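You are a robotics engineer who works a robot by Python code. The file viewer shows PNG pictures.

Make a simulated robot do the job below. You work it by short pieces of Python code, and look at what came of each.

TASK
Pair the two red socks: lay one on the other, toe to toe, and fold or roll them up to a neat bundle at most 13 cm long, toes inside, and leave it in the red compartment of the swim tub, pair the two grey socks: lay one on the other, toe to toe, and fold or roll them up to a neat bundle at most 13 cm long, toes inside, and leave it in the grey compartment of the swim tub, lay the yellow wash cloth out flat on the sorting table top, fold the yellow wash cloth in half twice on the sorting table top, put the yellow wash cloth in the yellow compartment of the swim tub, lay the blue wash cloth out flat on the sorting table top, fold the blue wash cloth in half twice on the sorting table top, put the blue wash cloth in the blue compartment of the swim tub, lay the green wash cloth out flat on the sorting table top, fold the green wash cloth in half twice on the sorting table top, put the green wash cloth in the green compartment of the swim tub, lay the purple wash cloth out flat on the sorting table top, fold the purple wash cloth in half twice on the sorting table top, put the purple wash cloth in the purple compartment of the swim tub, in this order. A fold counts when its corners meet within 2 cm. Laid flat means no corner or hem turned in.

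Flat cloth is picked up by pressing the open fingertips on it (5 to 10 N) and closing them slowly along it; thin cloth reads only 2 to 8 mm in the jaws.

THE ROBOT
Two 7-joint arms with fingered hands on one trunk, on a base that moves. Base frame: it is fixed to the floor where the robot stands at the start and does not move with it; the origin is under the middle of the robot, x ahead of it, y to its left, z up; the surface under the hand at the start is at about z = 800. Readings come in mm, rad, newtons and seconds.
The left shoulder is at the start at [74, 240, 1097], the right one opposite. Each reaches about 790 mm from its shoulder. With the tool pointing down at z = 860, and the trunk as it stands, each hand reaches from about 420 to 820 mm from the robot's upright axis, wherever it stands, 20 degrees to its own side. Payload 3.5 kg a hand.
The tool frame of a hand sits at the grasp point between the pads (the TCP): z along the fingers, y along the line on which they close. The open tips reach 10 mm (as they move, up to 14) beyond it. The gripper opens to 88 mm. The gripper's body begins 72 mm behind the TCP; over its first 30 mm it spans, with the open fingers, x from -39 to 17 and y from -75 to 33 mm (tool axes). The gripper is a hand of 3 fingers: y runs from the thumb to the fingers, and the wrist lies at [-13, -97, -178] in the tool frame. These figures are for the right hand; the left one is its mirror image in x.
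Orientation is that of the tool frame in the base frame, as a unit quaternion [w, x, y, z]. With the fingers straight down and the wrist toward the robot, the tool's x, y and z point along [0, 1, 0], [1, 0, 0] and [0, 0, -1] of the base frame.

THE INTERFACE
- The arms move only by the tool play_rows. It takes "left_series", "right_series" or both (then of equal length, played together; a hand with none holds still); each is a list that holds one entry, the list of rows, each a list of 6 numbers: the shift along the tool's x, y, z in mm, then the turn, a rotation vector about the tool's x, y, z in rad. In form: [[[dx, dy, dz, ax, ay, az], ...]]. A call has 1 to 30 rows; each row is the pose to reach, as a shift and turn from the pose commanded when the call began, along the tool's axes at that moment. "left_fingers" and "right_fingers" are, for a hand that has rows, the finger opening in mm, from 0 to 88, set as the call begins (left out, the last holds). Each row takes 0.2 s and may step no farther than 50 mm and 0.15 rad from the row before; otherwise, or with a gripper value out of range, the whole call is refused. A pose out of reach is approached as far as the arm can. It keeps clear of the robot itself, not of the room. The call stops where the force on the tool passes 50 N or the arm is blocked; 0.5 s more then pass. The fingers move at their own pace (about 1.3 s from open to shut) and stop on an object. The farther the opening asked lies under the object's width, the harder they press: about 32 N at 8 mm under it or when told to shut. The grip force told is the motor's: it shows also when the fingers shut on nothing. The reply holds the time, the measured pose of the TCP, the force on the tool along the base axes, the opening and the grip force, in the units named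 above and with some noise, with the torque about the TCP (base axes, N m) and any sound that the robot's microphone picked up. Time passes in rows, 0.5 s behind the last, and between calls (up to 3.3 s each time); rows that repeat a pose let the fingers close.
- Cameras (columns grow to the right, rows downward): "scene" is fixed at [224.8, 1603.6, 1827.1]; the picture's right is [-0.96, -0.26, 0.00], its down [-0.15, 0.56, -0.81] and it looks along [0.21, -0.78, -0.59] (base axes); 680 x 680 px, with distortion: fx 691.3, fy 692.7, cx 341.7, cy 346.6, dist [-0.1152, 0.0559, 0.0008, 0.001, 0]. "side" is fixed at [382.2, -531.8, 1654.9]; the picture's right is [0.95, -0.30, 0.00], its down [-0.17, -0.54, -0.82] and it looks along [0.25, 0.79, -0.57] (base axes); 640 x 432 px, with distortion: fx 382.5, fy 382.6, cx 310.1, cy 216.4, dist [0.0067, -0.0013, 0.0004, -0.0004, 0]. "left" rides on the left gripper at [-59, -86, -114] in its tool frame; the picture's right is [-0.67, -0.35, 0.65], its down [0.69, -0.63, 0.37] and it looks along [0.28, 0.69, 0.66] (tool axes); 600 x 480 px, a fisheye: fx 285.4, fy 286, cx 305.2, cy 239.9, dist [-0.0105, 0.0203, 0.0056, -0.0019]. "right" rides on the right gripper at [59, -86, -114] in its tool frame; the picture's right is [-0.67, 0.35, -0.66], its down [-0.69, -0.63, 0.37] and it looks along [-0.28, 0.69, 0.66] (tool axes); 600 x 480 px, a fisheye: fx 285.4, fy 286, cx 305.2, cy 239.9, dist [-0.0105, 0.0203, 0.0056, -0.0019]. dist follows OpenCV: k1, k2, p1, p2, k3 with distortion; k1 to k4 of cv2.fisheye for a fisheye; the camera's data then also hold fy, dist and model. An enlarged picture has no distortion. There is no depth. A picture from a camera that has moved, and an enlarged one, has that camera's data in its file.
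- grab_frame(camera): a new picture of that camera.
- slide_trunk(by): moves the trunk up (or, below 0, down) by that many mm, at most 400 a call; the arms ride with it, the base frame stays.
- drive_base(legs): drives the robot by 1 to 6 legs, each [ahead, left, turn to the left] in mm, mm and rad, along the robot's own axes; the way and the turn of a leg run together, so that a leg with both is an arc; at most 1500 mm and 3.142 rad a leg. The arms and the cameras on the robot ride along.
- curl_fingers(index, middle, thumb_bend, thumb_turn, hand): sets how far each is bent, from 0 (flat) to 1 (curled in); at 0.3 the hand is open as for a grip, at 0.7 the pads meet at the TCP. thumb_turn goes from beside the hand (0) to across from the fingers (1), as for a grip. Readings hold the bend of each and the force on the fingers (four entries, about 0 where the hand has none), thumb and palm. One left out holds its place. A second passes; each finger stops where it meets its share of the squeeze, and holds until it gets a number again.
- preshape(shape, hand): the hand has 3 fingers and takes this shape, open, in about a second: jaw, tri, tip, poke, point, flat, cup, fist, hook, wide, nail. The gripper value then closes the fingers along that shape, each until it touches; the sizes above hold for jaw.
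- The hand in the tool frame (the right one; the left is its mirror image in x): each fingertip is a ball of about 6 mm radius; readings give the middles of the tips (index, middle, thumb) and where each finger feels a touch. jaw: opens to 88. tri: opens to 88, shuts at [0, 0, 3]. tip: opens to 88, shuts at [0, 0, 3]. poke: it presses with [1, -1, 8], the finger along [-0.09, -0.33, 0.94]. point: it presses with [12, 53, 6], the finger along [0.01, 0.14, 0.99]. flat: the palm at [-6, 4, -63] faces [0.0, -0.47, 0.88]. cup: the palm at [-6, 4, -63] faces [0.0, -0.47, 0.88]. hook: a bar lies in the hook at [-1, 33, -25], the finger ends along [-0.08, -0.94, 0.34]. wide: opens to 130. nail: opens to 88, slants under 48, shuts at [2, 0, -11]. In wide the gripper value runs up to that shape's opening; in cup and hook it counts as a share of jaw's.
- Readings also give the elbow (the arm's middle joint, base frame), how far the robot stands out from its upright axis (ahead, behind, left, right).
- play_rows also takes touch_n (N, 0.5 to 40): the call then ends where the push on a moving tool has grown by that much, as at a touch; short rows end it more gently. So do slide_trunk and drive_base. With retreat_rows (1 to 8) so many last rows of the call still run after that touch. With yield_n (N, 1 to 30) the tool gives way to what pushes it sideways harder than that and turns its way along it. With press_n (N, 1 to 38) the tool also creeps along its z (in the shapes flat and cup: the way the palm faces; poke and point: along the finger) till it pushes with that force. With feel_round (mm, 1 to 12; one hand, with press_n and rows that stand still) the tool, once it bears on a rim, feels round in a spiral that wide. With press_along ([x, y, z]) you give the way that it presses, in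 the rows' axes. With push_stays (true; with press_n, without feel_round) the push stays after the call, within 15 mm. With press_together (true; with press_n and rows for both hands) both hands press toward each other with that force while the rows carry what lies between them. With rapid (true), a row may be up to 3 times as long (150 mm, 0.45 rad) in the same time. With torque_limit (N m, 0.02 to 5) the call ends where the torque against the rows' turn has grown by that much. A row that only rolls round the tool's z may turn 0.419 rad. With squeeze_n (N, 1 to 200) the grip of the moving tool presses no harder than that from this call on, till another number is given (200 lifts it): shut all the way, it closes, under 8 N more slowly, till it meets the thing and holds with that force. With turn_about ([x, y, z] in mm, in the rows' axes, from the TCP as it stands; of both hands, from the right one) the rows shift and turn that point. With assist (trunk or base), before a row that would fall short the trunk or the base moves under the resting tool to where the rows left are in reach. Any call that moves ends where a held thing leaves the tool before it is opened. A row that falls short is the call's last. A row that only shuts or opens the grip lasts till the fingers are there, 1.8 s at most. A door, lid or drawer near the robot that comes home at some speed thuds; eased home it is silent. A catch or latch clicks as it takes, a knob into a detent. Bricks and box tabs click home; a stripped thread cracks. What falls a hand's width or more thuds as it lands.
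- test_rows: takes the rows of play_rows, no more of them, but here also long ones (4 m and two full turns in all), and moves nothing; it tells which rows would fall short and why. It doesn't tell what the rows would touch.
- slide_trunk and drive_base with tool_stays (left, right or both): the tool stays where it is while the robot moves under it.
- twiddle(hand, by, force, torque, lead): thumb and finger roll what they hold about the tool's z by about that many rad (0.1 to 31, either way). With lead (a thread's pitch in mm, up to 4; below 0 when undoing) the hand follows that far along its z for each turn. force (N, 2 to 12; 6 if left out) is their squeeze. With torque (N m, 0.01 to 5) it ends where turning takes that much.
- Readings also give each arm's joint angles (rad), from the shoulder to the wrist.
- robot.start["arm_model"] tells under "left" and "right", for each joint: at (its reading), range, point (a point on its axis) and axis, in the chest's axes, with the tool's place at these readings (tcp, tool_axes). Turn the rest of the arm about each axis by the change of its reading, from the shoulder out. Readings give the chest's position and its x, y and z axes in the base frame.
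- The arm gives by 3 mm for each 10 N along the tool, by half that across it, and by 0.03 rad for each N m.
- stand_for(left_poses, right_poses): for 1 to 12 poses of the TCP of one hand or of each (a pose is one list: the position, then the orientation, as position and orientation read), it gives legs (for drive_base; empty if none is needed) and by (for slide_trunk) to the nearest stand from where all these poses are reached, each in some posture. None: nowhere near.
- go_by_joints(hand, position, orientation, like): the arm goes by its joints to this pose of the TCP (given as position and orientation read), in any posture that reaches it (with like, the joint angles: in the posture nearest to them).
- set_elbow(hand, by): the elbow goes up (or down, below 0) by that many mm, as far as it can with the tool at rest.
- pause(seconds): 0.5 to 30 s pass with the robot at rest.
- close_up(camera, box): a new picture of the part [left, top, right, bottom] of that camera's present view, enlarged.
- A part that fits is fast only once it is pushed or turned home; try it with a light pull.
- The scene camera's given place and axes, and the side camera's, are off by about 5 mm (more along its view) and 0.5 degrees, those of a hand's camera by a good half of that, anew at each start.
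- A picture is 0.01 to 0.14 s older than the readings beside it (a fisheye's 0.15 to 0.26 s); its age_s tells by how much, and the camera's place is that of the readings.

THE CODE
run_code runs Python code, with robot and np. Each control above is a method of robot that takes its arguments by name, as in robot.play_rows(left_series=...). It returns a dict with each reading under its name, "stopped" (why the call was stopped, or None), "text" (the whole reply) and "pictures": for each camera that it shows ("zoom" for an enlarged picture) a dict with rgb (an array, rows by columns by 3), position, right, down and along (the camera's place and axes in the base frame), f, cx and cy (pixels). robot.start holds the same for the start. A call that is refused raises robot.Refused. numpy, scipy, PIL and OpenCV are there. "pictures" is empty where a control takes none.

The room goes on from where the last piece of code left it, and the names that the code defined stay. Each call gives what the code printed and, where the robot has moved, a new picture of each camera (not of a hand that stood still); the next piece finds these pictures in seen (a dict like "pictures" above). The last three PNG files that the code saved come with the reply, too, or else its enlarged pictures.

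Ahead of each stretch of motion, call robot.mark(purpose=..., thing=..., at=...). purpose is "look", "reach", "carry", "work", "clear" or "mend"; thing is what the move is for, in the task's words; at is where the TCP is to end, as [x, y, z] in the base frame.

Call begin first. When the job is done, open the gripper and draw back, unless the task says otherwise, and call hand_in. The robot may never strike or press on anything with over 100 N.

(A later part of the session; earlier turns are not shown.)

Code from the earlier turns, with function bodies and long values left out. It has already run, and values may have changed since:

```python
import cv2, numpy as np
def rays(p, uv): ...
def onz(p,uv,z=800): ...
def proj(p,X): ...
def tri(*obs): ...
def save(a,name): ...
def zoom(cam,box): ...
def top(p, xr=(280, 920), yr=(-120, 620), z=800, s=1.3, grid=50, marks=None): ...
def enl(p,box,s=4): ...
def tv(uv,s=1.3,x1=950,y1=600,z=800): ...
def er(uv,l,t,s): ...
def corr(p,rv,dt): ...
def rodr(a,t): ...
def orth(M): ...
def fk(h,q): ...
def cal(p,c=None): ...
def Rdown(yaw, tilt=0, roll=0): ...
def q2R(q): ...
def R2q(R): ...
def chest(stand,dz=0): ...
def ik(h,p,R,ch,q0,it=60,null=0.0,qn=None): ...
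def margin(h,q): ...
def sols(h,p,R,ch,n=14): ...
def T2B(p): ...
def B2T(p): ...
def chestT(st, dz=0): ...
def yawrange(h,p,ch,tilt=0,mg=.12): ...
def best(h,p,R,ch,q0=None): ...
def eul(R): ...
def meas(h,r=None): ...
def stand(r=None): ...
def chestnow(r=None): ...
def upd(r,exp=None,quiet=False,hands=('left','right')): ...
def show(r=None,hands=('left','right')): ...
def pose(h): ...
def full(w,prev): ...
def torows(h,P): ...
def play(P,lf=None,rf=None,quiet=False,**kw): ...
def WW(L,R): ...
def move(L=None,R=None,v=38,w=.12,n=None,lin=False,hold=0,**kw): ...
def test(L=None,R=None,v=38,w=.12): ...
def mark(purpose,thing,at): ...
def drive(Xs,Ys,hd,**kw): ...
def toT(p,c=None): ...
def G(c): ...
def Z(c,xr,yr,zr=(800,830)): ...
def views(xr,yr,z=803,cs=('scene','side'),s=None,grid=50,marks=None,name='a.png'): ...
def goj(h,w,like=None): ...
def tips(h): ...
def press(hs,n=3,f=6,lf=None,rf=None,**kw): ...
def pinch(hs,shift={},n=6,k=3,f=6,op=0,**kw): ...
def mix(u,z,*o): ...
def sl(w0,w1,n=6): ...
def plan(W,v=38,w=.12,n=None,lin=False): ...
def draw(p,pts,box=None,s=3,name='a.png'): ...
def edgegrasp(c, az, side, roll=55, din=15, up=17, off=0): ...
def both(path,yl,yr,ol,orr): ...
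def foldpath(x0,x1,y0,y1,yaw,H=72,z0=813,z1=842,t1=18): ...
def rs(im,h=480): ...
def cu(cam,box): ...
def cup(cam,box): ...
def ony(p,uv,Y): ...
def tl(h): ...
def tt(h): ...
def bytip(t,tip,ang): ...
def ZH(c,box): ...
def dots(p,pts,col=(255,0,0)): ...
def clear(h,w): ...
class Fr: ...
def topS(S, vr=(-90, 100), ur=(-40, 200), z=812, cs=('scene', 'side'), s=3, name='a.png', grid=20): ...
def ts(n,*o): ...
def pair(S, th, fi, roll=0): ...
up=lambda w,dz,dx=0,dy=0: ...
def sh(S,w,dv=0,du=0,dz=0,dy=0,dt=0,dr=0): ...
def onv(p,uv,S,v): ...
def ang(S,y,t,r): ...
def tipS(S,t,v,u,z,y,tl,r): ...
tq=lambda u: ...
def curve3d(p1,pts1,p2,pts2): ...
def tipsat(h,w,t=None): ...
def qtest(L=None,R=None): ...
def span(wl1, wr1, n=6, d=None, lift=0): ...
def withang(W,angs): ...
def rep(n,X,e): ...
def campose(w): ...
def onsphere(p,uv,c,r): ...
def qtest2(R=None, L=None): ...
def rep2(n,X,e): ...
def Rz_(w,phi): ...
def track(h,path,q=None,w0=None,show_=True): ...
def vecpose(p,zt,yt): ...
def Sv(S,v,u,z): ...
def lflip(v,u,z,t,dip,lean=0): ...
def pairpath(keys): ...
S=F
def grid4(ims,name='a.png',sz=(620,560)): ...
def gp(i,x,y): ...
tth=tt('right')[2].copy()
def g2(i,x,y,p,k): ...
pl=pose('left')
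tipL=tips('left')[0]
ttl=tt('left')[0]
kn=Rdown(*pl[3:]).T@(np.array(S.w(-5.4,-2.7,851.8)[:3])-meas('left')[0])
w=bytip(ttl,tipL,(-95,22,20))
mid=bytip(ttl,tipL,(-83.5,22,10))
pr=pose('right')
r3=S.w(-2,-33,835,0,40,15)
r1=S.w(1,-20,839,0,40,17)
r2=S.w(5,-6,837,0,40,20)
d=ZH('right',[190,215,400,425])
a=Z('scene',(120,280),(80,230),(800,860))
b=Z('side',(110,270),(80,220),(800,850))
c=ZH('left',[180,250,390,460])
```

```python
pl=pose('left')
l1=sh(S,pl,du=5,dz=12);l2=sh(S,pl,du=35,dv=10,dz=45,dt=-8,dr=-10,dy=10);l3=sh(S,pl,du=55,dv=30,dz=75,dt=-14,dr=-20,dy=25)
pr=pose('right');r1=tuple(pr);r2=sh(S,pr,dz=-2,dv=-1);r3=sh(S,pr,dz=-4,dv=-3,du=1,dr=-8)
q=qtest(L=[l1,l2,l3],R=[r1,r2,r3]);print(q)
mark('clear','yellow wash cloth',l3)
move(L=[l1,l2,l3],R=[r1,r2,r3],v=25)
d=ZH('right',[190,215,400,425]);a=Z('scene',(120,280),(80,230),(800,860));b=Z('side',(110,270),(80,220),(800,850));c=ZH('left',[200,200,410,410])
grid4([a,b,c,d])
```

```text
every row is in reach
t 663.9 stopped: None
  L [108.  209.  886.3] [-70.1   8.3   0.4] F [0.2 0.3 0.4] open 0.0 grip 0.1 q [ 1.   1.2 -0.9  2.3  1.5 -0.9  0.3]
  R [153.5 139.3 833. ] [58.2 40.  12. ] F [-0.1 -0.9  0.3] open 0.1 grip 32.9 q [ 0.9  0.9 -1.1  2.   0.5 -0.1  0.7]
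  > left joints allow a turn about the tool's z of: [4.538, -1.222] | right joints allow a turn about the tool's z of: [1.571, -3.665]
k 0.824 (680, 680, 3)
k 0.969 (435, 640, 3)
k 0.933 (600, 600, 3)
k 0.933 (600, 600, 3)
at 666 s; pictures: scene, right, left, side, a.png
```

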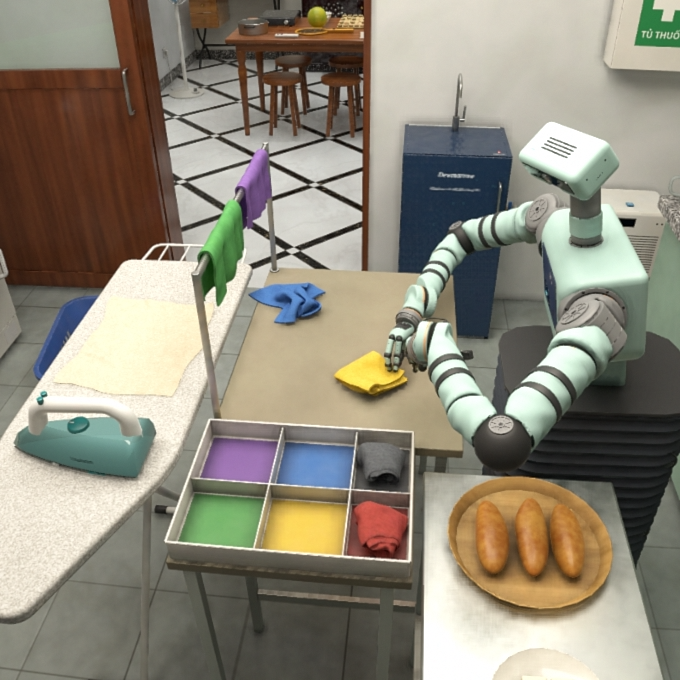

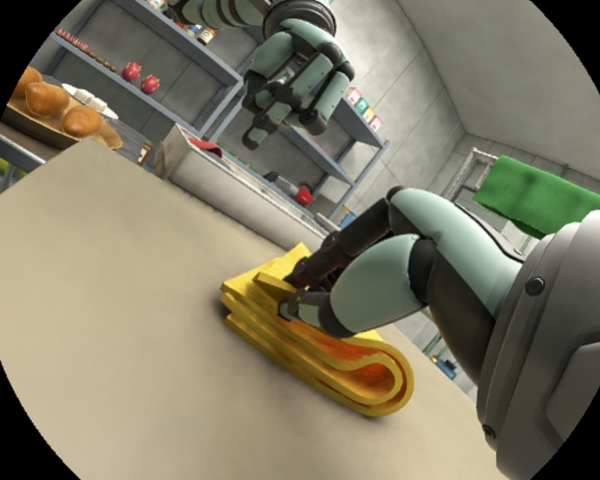

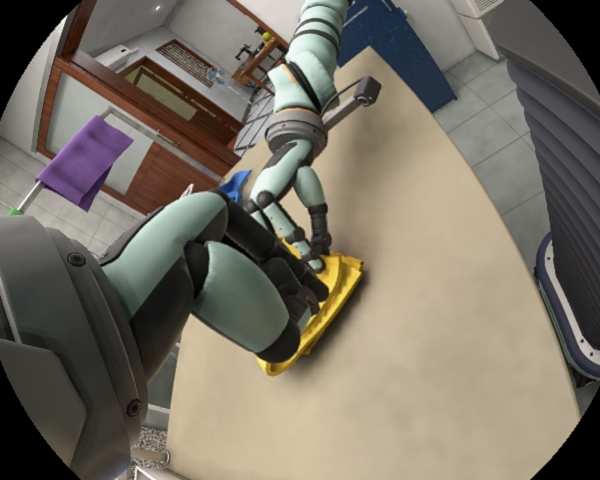

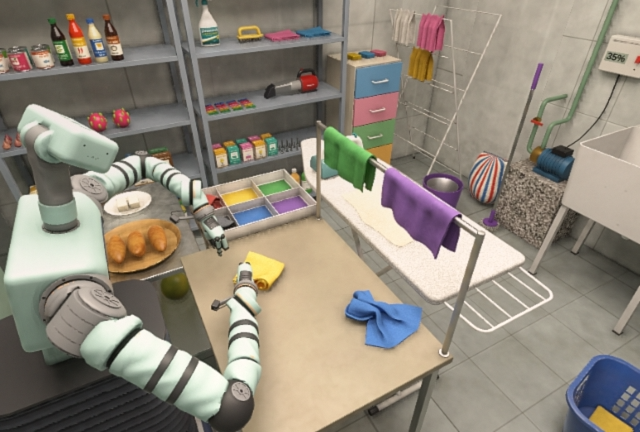

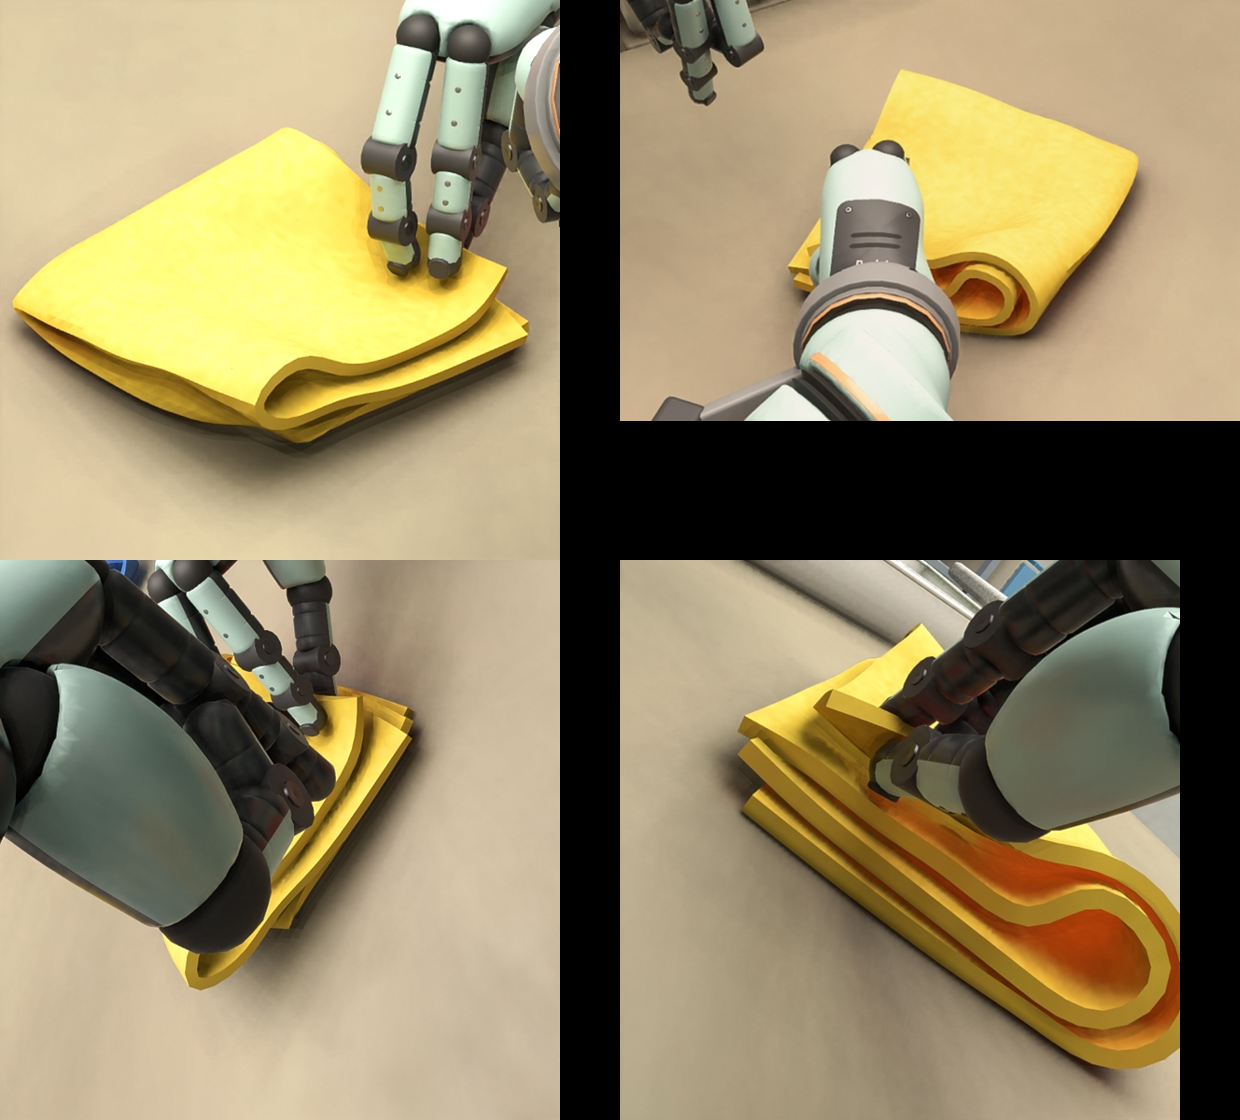

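```python
T1=tri(gp(0,505,272),gp(2,361,699),gp(3,829,699));rep('T1',*T1)
T2=tri(gp(0,526,339),gp(2,408,740),gp(3,742,724));rep('T2',*T2)
T3=tri(gp(0,528,325),gp(2,411,725),gp(3,745,748));rep('T3',*T3)
T4=tri(gp(2,411,712),gp(3,748,800));rep('T4',*T4)
P4=np.array([T1[0],T2[0],T3[0],T4[0]]);print(np.linalg.norm(P4[:,None]-P4[None],axis=2).round())
rep('loop',*tri(gp(0,258,408),gp(2,197,985),gp(1,902,72)))
rep('low crease',*tri(gp(0,305,438),gp(2,285,925)))
```

```text
T1 [ -6.3  19.7 828.2] [1.0, 2.2, 1.8]
T2 [  0.4  32.5 809.5] [2.0, 2.2, 1.7]
T3 [ -6.7  28.8 808.1] [2.6, 3.2, 2.0]
T4 [-12.2  20.7 799.9] [1.7, 1.7]
[[ 0. 24. 22. 29.]
 [24.  0.  8. 20.]
 [22.  8.  0. 13.]
 [29. 20. 13.  0.]]
loop [108.6   2.  836.2] [1.4, 1.5, 0.5]
low crease [ 81.7   2.7 806.6] [0.9, 0.9]
at 666 s; pictures: none, as the robot has not moved
```

```python
pr=pose('right')
r1=sh(S,pr,du=3,dv=1,dz=-1);r2=sh(S,pr,du=3,dv=-2,dz=-1);r3=sh(S,pr,dv=-24,du=3,dz=0);r4=sh(S,pr,dv=-45,du=-6,dz=18,dt=-6)
q=qtest(R=[r1,r2,r3,r4]);print(q)
mark('clear','yellow wash cloth',r4)
move(R=[r1],n=2,quiet=True)
move(R=[r2,r2],rf=24,n=2,quiet=True)
move(R=[r3,r4],v=16)
d=ZH('right',[200,215,400,415]);a=Z('scene',(110,280),(80,230),(800,850));b=Z('side',(110,270),(80,220),(800,850));c=ZH('left',[230,200,400,390])
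grid4([a,b,c,d])
```

```text
every row is in reach
t 673.8 stopped: None
  R [132.4  96.6 850.5] [58.2 33.9 12.1] F [ 0.2 -0.  -1. ] open 24.7 grip 0.1 q [ 0.9  1.1 -1.2  2.1  0.6 -0.2  0.7]
  > right joints allow a turn about the tool's z of: [1.92, -4.538]
k 0.824 (680, 680, 3)
k 0.969 (435, 640, 3)
k 0.933 (600, 600, 3)
k 0.933 (600, 600, 3)
at 674 s; pictures: scene, right, side, a.png
```

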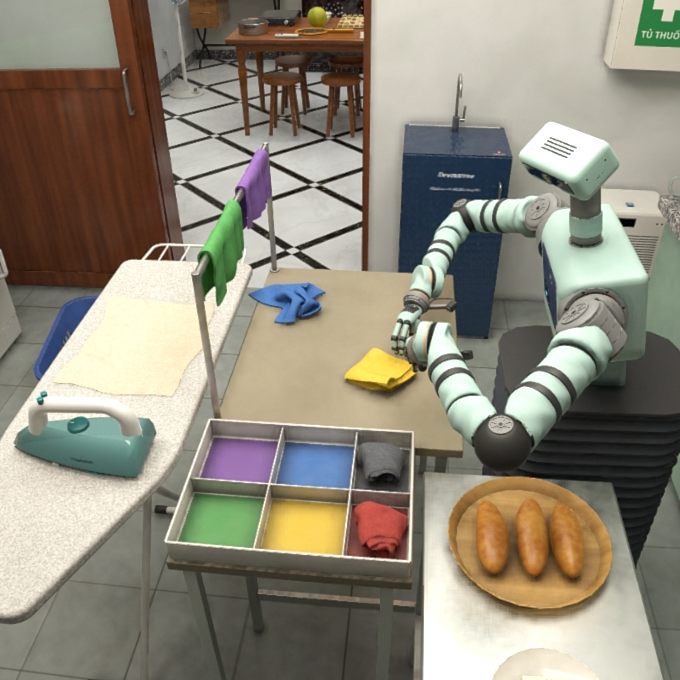

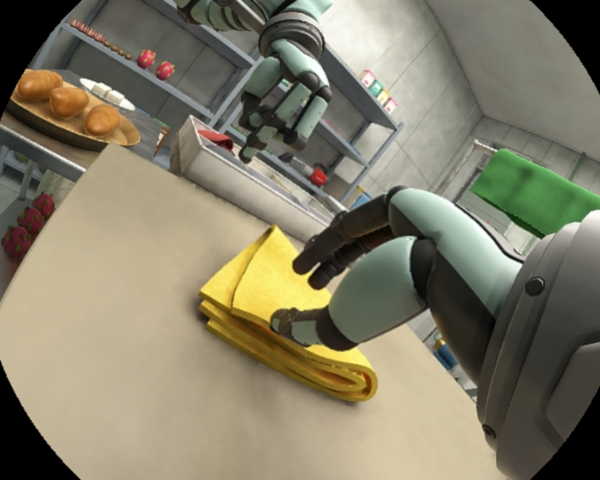

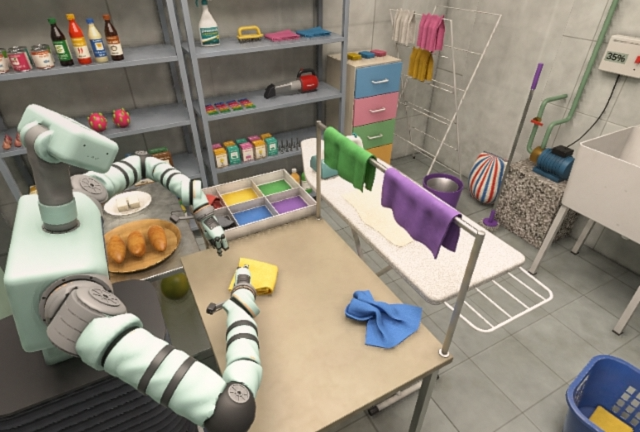

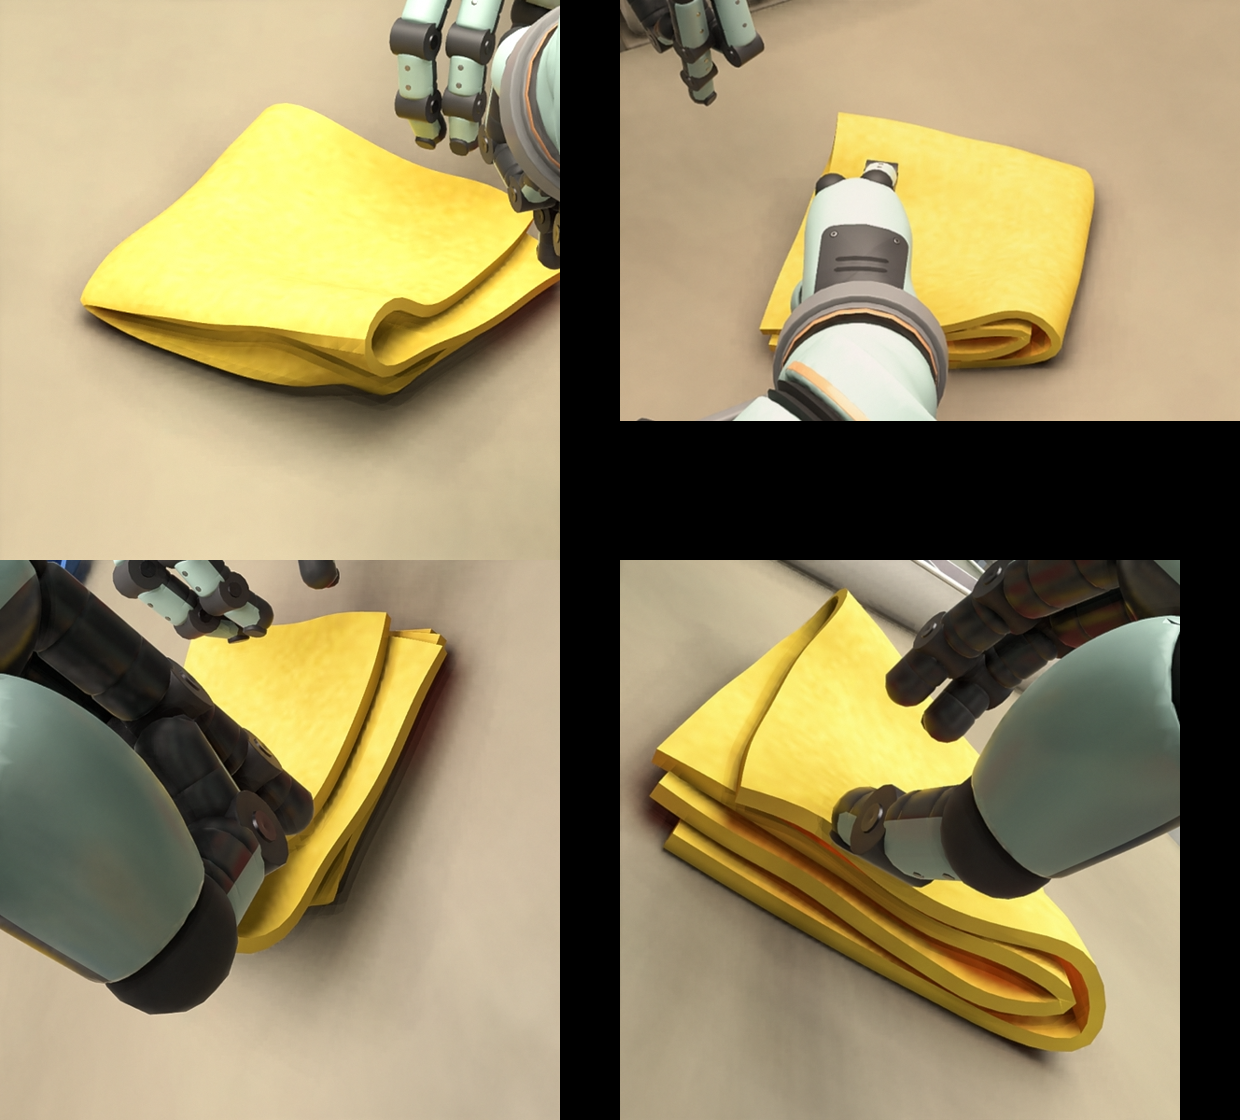

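```python
def corners(*L):
    P=[]
    for i,o in enumerate(L):
        X,e=tri(*o);rep('T%d'%(i+1),X,e);P.append(X)
    P=np.array(P);D=np.linalg.norm(P[:,None]-P[None],axis=2);H=np.linalg.norm(P[:,None,:2]-P[None,:,:2],axis=2)
    print({f'{i+1}{j+1}':(round(D[i,j]),round(H[i,j])) for i in range(len(P)) for j in range(i+1,len(P))});return P
P4=corners([gp(2,387,616),gp(3,738,796)],[gp(2,444,651),gp(3,656,757),gp(1,761,331)],[gp(2,443,638),gp(3,654,789),gp(1,769,345)],[gp(2,434,633),gp(3,668,840)])
print(P4)
ps=topS(S,(-80,120),(-130,70),818,('scene','side'),s=2.6)
```

```text
T1 [-47.6  13.9 817.3] [0.6, 0.6]
T2 [-38.8  35.6 808.3] [0.5, 1.3, 0.9]
T3 [-45.   31.  805.5] [0.5, 1.1, 0.8]
T4 [-50.3  20.8 799.5] [0.7, 0.7]
{'12': (25, 23), '13': (21, 17), '14': (19, 7), '23': (8, 8), '24': (21, 19), '34': (13, 11)}
[[113.  107.  817.3]
 [ 99.3 126.  808.3]
 [ 99.9 118.3 805.5]
 [105.7 108.4 799.5]]
at 674 s; pictures: a.png
```

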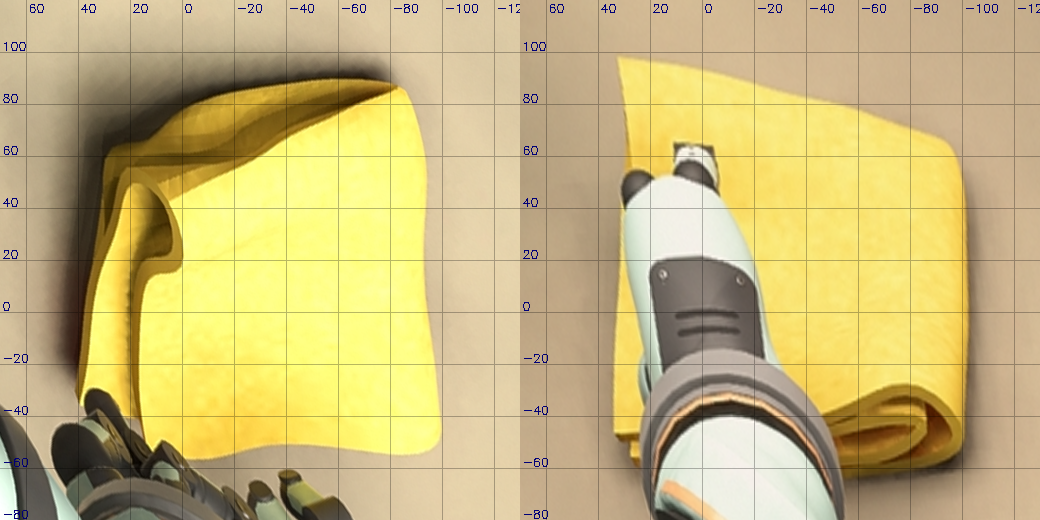

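```python
tth=tt('right')[2].copy();ttl=tt('left')[0].copy()
pin=bytip(ttl,S.w(-33,27,815)[:3],(-95,20,18));pre=up(pin,28);pin0=up(pin,5)
ra=tipS(S,tth,-72,-10,826,0,40,14);rb=tipS(S,tth,-62,-10,816,0,40,15)
WL=[pre,pin0];WR=[ra,rb]
q=qtest(L=WL,R=WR);print(q);track('left',[pin])
if q.startswith('every'):
    mark('mend','yellow wash cloth',pin)
    move(L=WL,R=WR,v=25)
    pl=pose('left')
    r=play({'left':np.array([up(pl,-3),up(pl,-5),up(pl,-6)])},press_n=5,push_stays=True,press_along=list(map(float,Rdown(*pl[3:]).T@[0,0,-1.])))
    print([np.r_[S.inv(t),t[2]].round(1) for t in np.r_[tips('left')[:1],tips('right')]])
    d=ZH('right',[180,230,350,400]);a=Z('scene',(80,200),(60,190),(800,850));b=Z('side',(70,200),(60,170),(800,850))
    save(dots(d,[S.w(-48,u_,z_)[:3] for u_ in(0,-10) for z_ in(810,815,820,825)]),'a.png');save(a['rgb'],'b.png')
```

```text
every row is in reach
[ 0.8  0.9 -0.9  2.1  1.4 -0.7 -0.4] 0.0 elb [-40. 541. 937.] z [ 0.3 -0.3 -0.9] y [-0.1 -0.9  0.3] wr [ 81. 281. 947.]
t 675.8 stopped: None
  L [109.7 126.4 822.3] [-95.2  20.   18.3] F [-0.6  0.6 -0.1] open 0.0 grip 0.0 q [ 0.9  0.9 -1.   2.1  1.3 -0.6 -0.3]
  R [133.8  92.8 830. ] [58.1 39.9 14.7] F [-0.1  0.9 -0.3] open 24.7 grip 0.0 q [ 0.9  1.  -1.2  2.   0.5  0.   0.7]
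  > left joints allow a turn about the tool's z of: [5.236, -1.745] | right joints allow a turn about the tool's z of: [1.92, -4.363]
t 676.7 stopped: None
  L [110.1 126.8 814. ] [-95.1  20.2  18.5] F [0.1 0.7 5.3] open 0.0 grip 0.0 q [ 0.9  0.9 -1.   2.1  1.3 -0.6 -0.3]
  > left joints allow a turn about the tool's z of: [5.236, -1.745]
[array([-34.3,  27. , 810.8]), array([-34.1,  -5. , 840.4]), array([-31.2, -19.1, 838.1]), array([-61.7, -10.6, 815.7])]
at 677 s; pictures: scene, right, left, side, a.png, b.png
```

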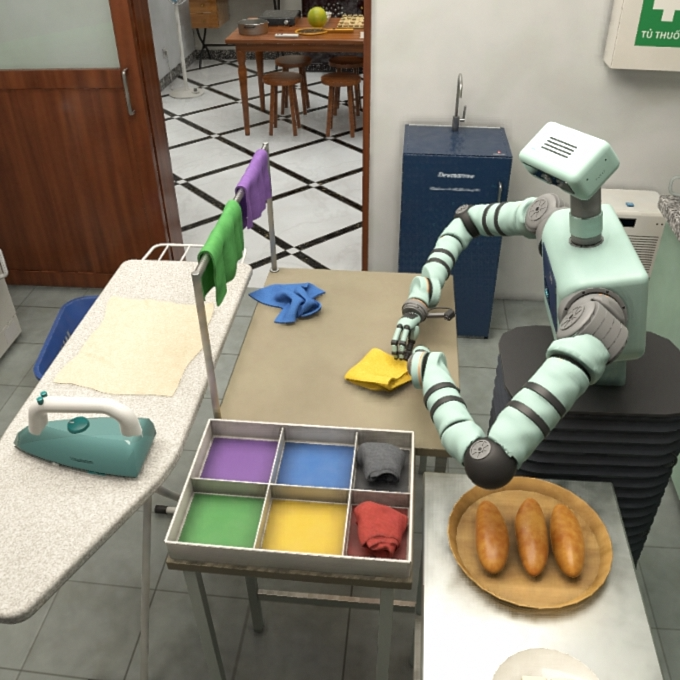

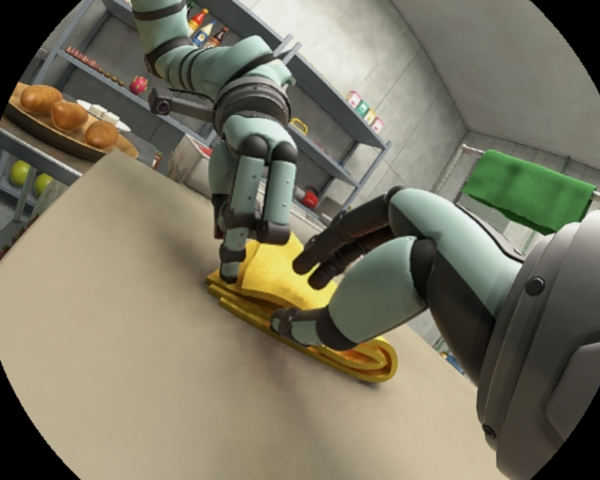

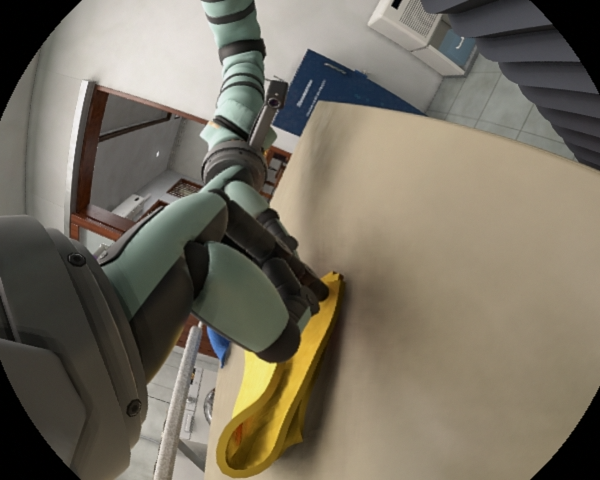

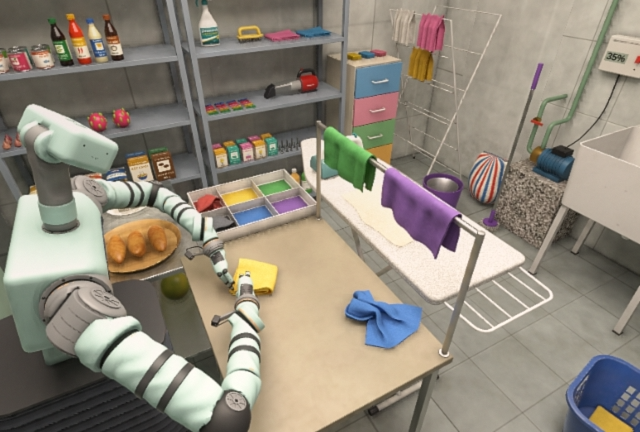

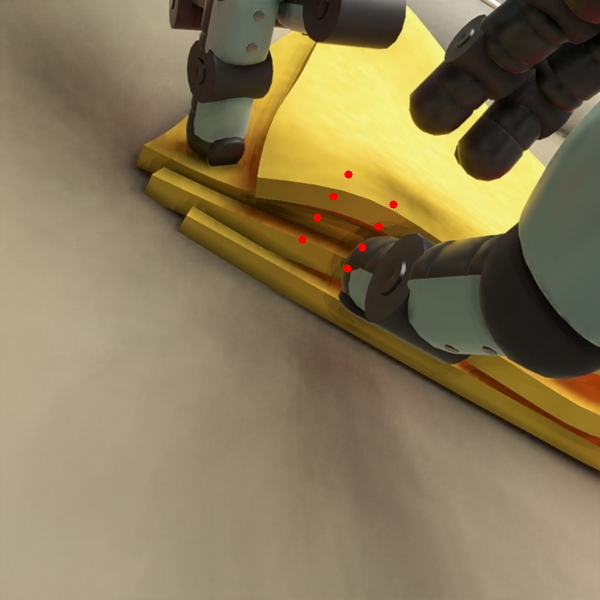

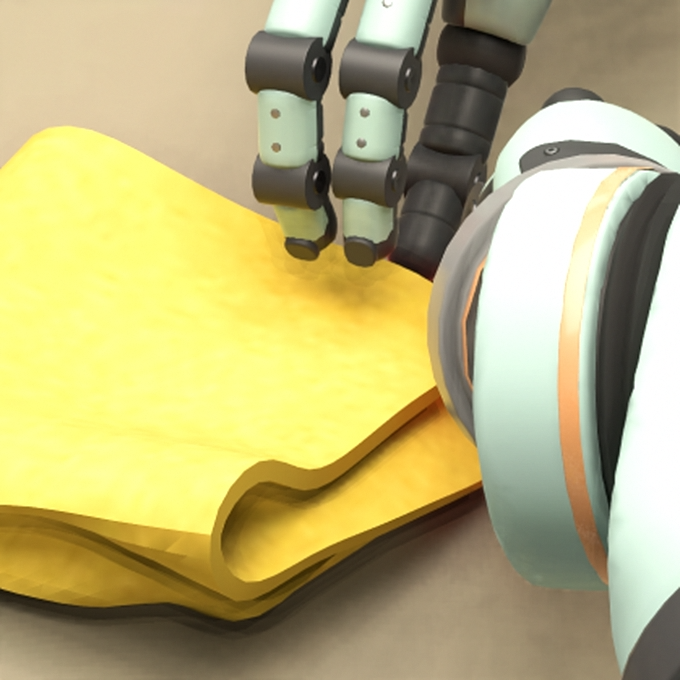

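```python
W=[tipS(S,tth,*x,0,40,15) for x in((-55,-9,816),(-51,-9,817.5),(-49,-9,822),(-47,-9,827))]
move(R=W,v=5.5)
print([np.r_[S.inv(t),t[2]].round(1) for t in tips('right')])
d=ZH('right',[200,245,340,385]);a=Z('scene',(80,200),(60,190),(800,850))
grid4([d,a])
```

```text
t 678.1 stopped: None
  R [141.  107.7 842. ] [58.1 39.9 14.7] F [-0.7 -0.1 -1.1] open 24.7 grip 0.1 q [ 0.9  1.  -1.2  2.   0.6 -0.   0.7]
  > right joints allow a turn about the tool's z of: [1.745, -4.363]
[array([-17.5,  -3.4, 852.3]), array([-14.6, -17.5, 850. ]), array([-45. ,  -9. , 827.6])]
k 0.933 (600, 600, 3)
k 0.824 (680, 680, 3)
at 678 s; pictures: scene, right, side, a.png
```

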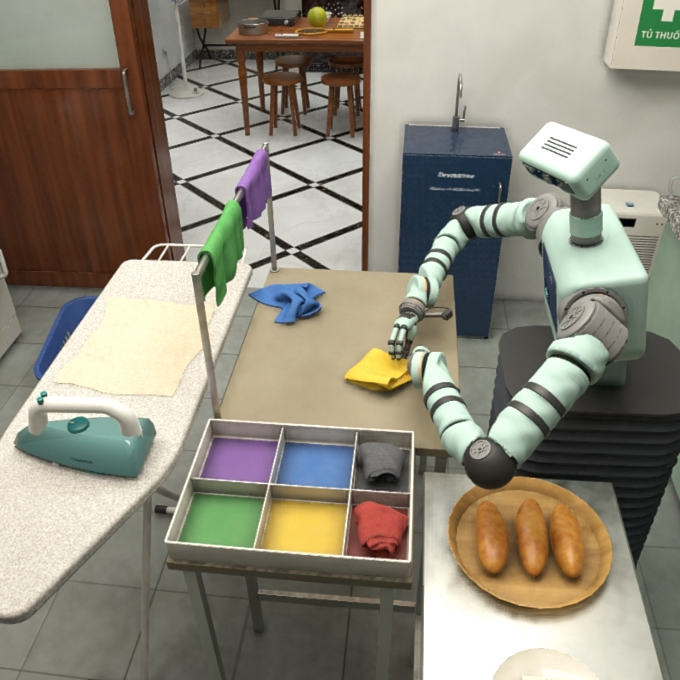

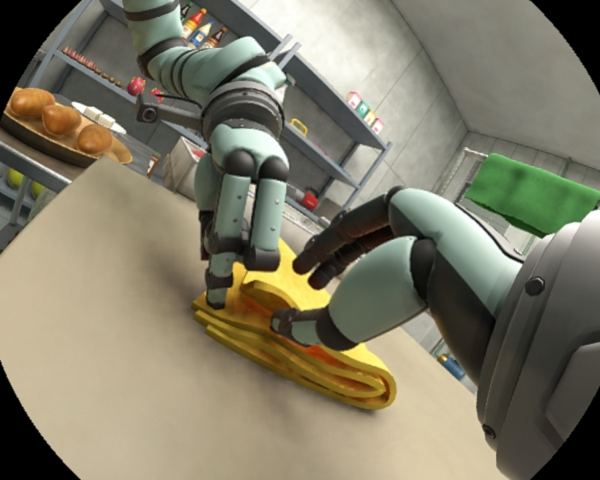

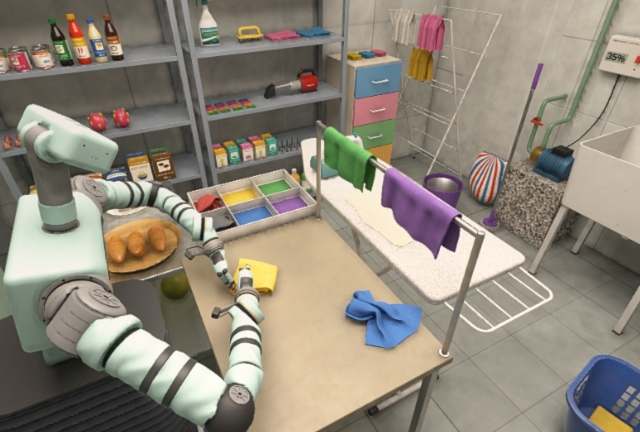

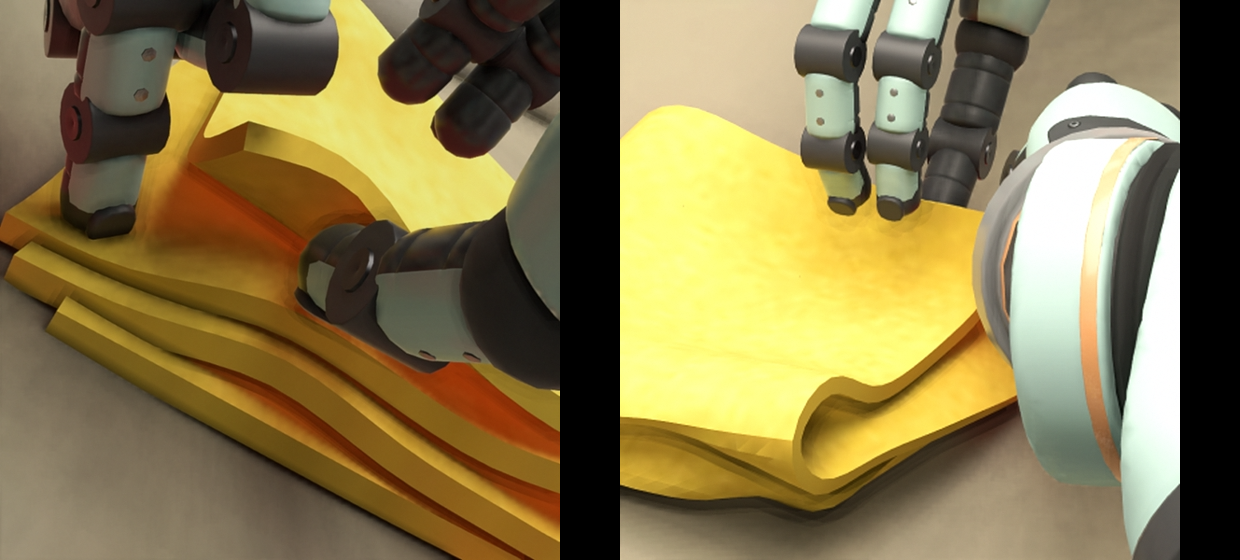

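```python
r2=S.w(-29,-10,838,0,40,15);r3=S.w(-30,-10,835,0,40,15)
play({'right':np.array([r2,r3,r3,r3])},rf=0,quiet=True)
r4=S.w(-27,4,835,0,40,19)
mark('work','yellow wash cloth',r4)
move(R=[r4],n=4)
d=ZH('right',[200,225,400,425]);a=Z('scene',(80,220),(60,200),(800,850));b=Z('side',(70,200),(60,170),(800,850));c=ZH('left',[200,250,370,420])
grid4([a,b,c,d])
```

```text
t 681.0 stopped: None
  R [134.7 119.  835.1] [58.4 39.9 18.6] F [-0.4 -0.4  0.1] open 0.0 grip 31.8 q [ 1.   1.  -1.3  2.   0.6  0.1  0.7]
  > right joints allow a turn about the tool's z of: [1.92, -4.363]
k 0.824 (680, 680, 3)
k 0.969 (435, 640, 3)
k 0.933 (600, 600, 3)
k 0.933 (600, 600, 3)
at 682 s; pictures: scene, right, side, a.png
```

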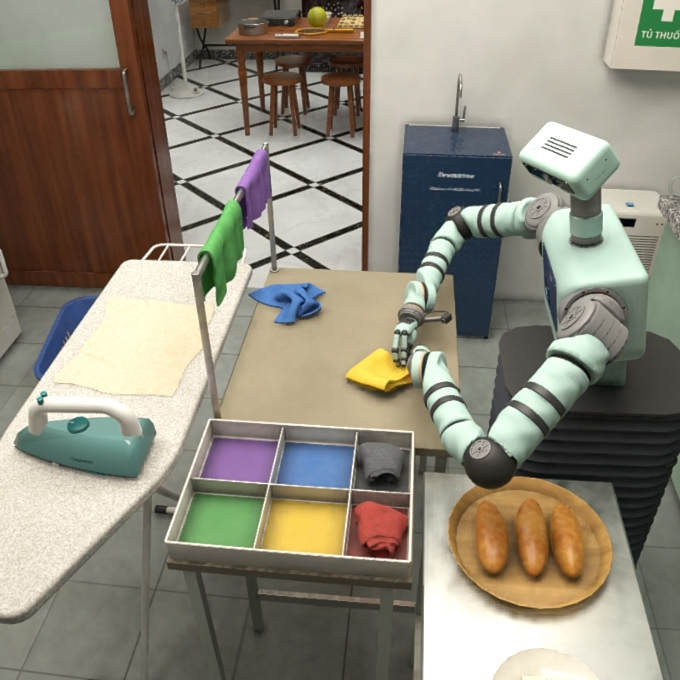

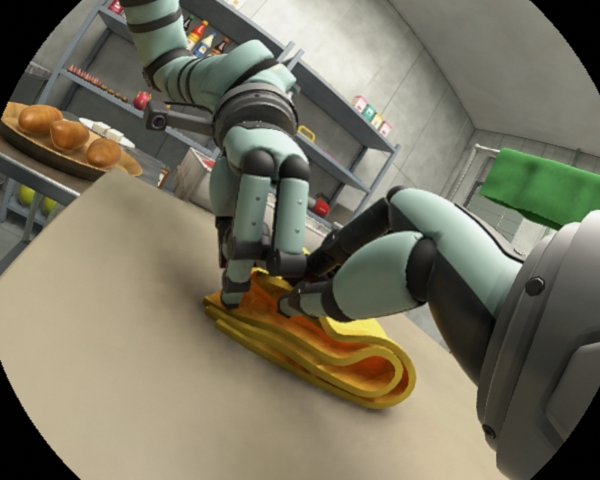

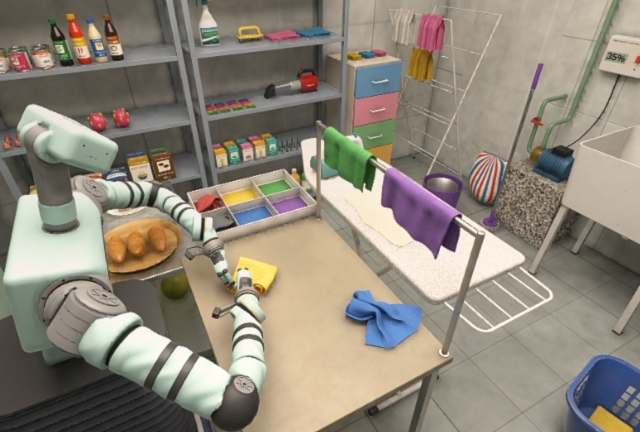

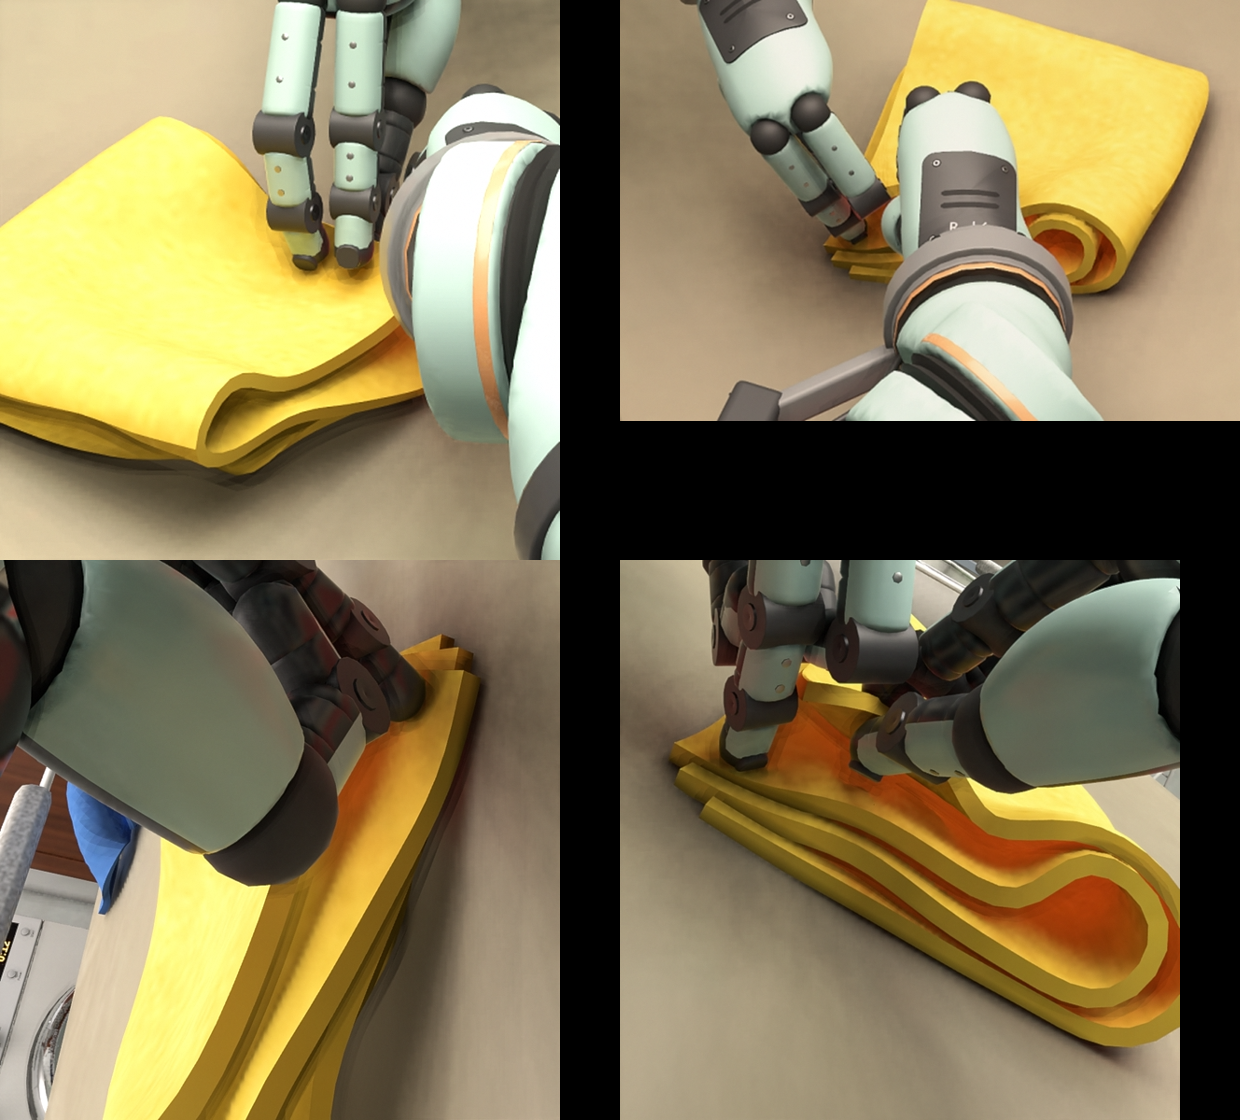

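```python
W=[S.w(-24,-8,856,0,40,19),S.w(-15,-26,880,0,36,16)]
print(qtest(R=W))
move(R=W,v=18)
d=ZH('right',[160,240,420,480]);a=Z('scene',(80,260),(50,210),(800,880));b=Z('side',(70,240),(40,190),(800,880));c=G('left')
grid4([a,b,c,d])
```

```text
every row is in reach
t 683.0 stopped: None
  R [164.9 114.5 880.3] [58.2 35.8 16.1] F [ 0.1 -0.  -0.5] open 0.0 grip 32.1 q [ 1.2  1.1 -1.3  2.   0.7 -0.   0.8]
  > right joints allow a turn about the tool's z of: [1.92, -4.712]
k 0.824 (680, 680, 3)
k 0.969 (435, 640, 3)
k 1.033 (480, 600, 3)
k 0.933 (600, 600, 3)
at 683 s; pictures: scene, right, side, a.png
```

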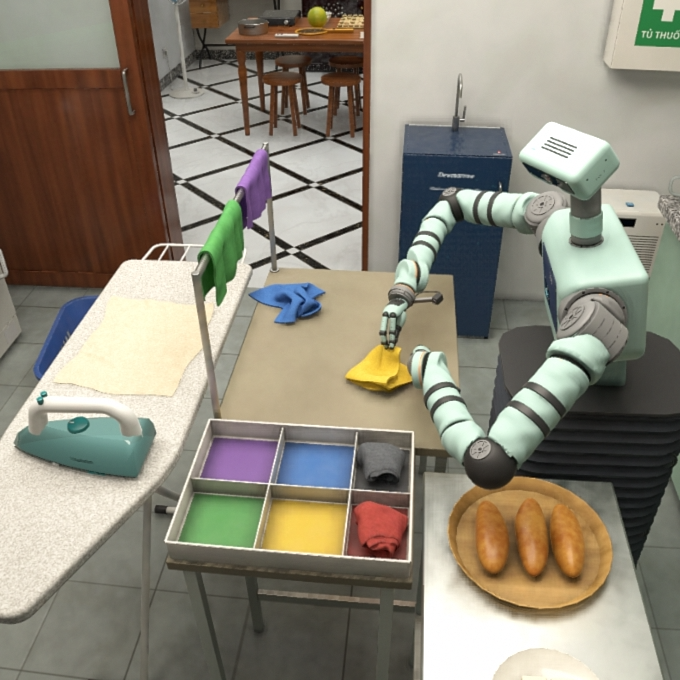

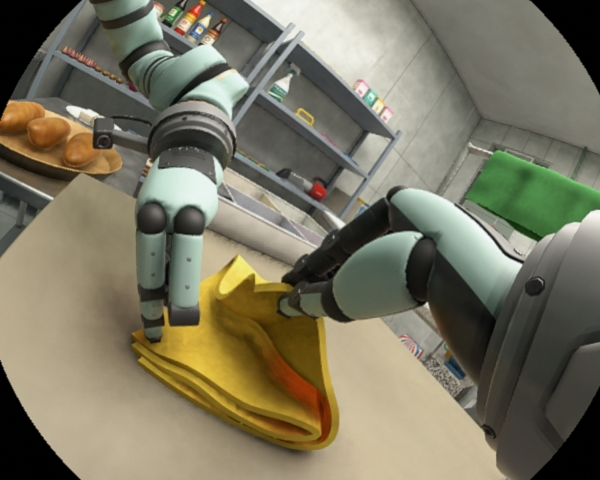

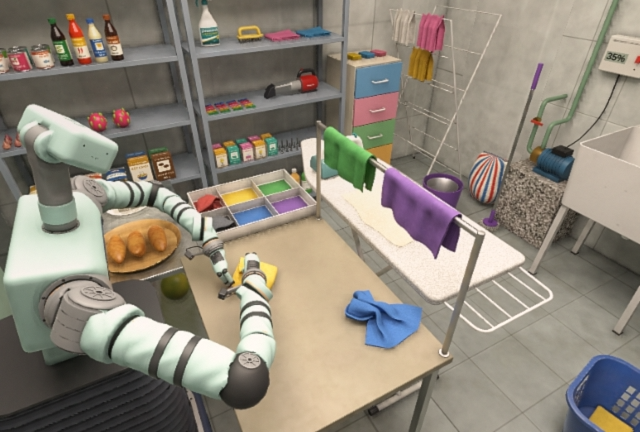

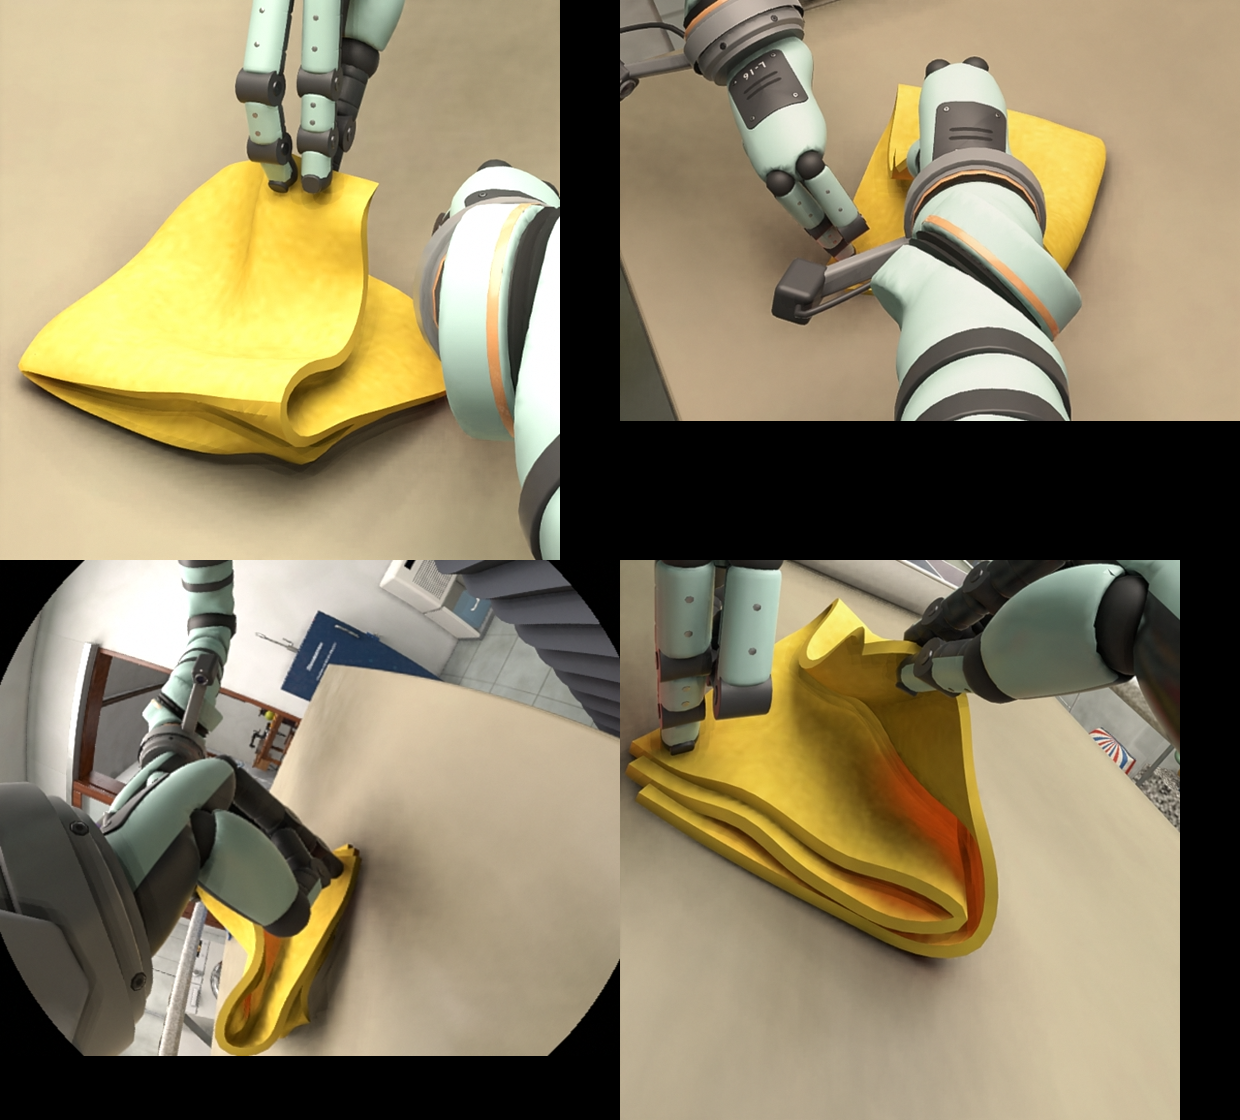

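```python
W=[S.w(-21,-14,878,0,38,18),S.w(-27,-1,857,0,40,22),S.w(-28,4,836,0,40,19)]
print(qtest(R=W))
move(R=W,v=13)
d=ZH('right',[200,225,420,445]);a=Z('scene',(80,260),(50,210),(800,880));b=Z('side',(70,240),(40,190),(800,880));c=ZH('left',[200,250,370,420])
grid4([a,b,c,d])
```

```text
every row is in reach
t 684.9 stopped: None
  R [130.5 118.1 836.8] [58.  39.7 19. ] F [1.9 0.3 3.7] open 0.0 grip 31.7 q [ 1.   1.  -1.3  2.   0.6  0.   0.7]
  > right joints allow a turn about the tool's z of: [1.92, -4.363]
k 0.824 (680, 680, 3)
k 0.969 (435, 640, 3)
k 0.933 (600, 600, 3)
k 0.933 (600, 600, 3)
at 685 s; pictures: scene, right, side, a.png
```

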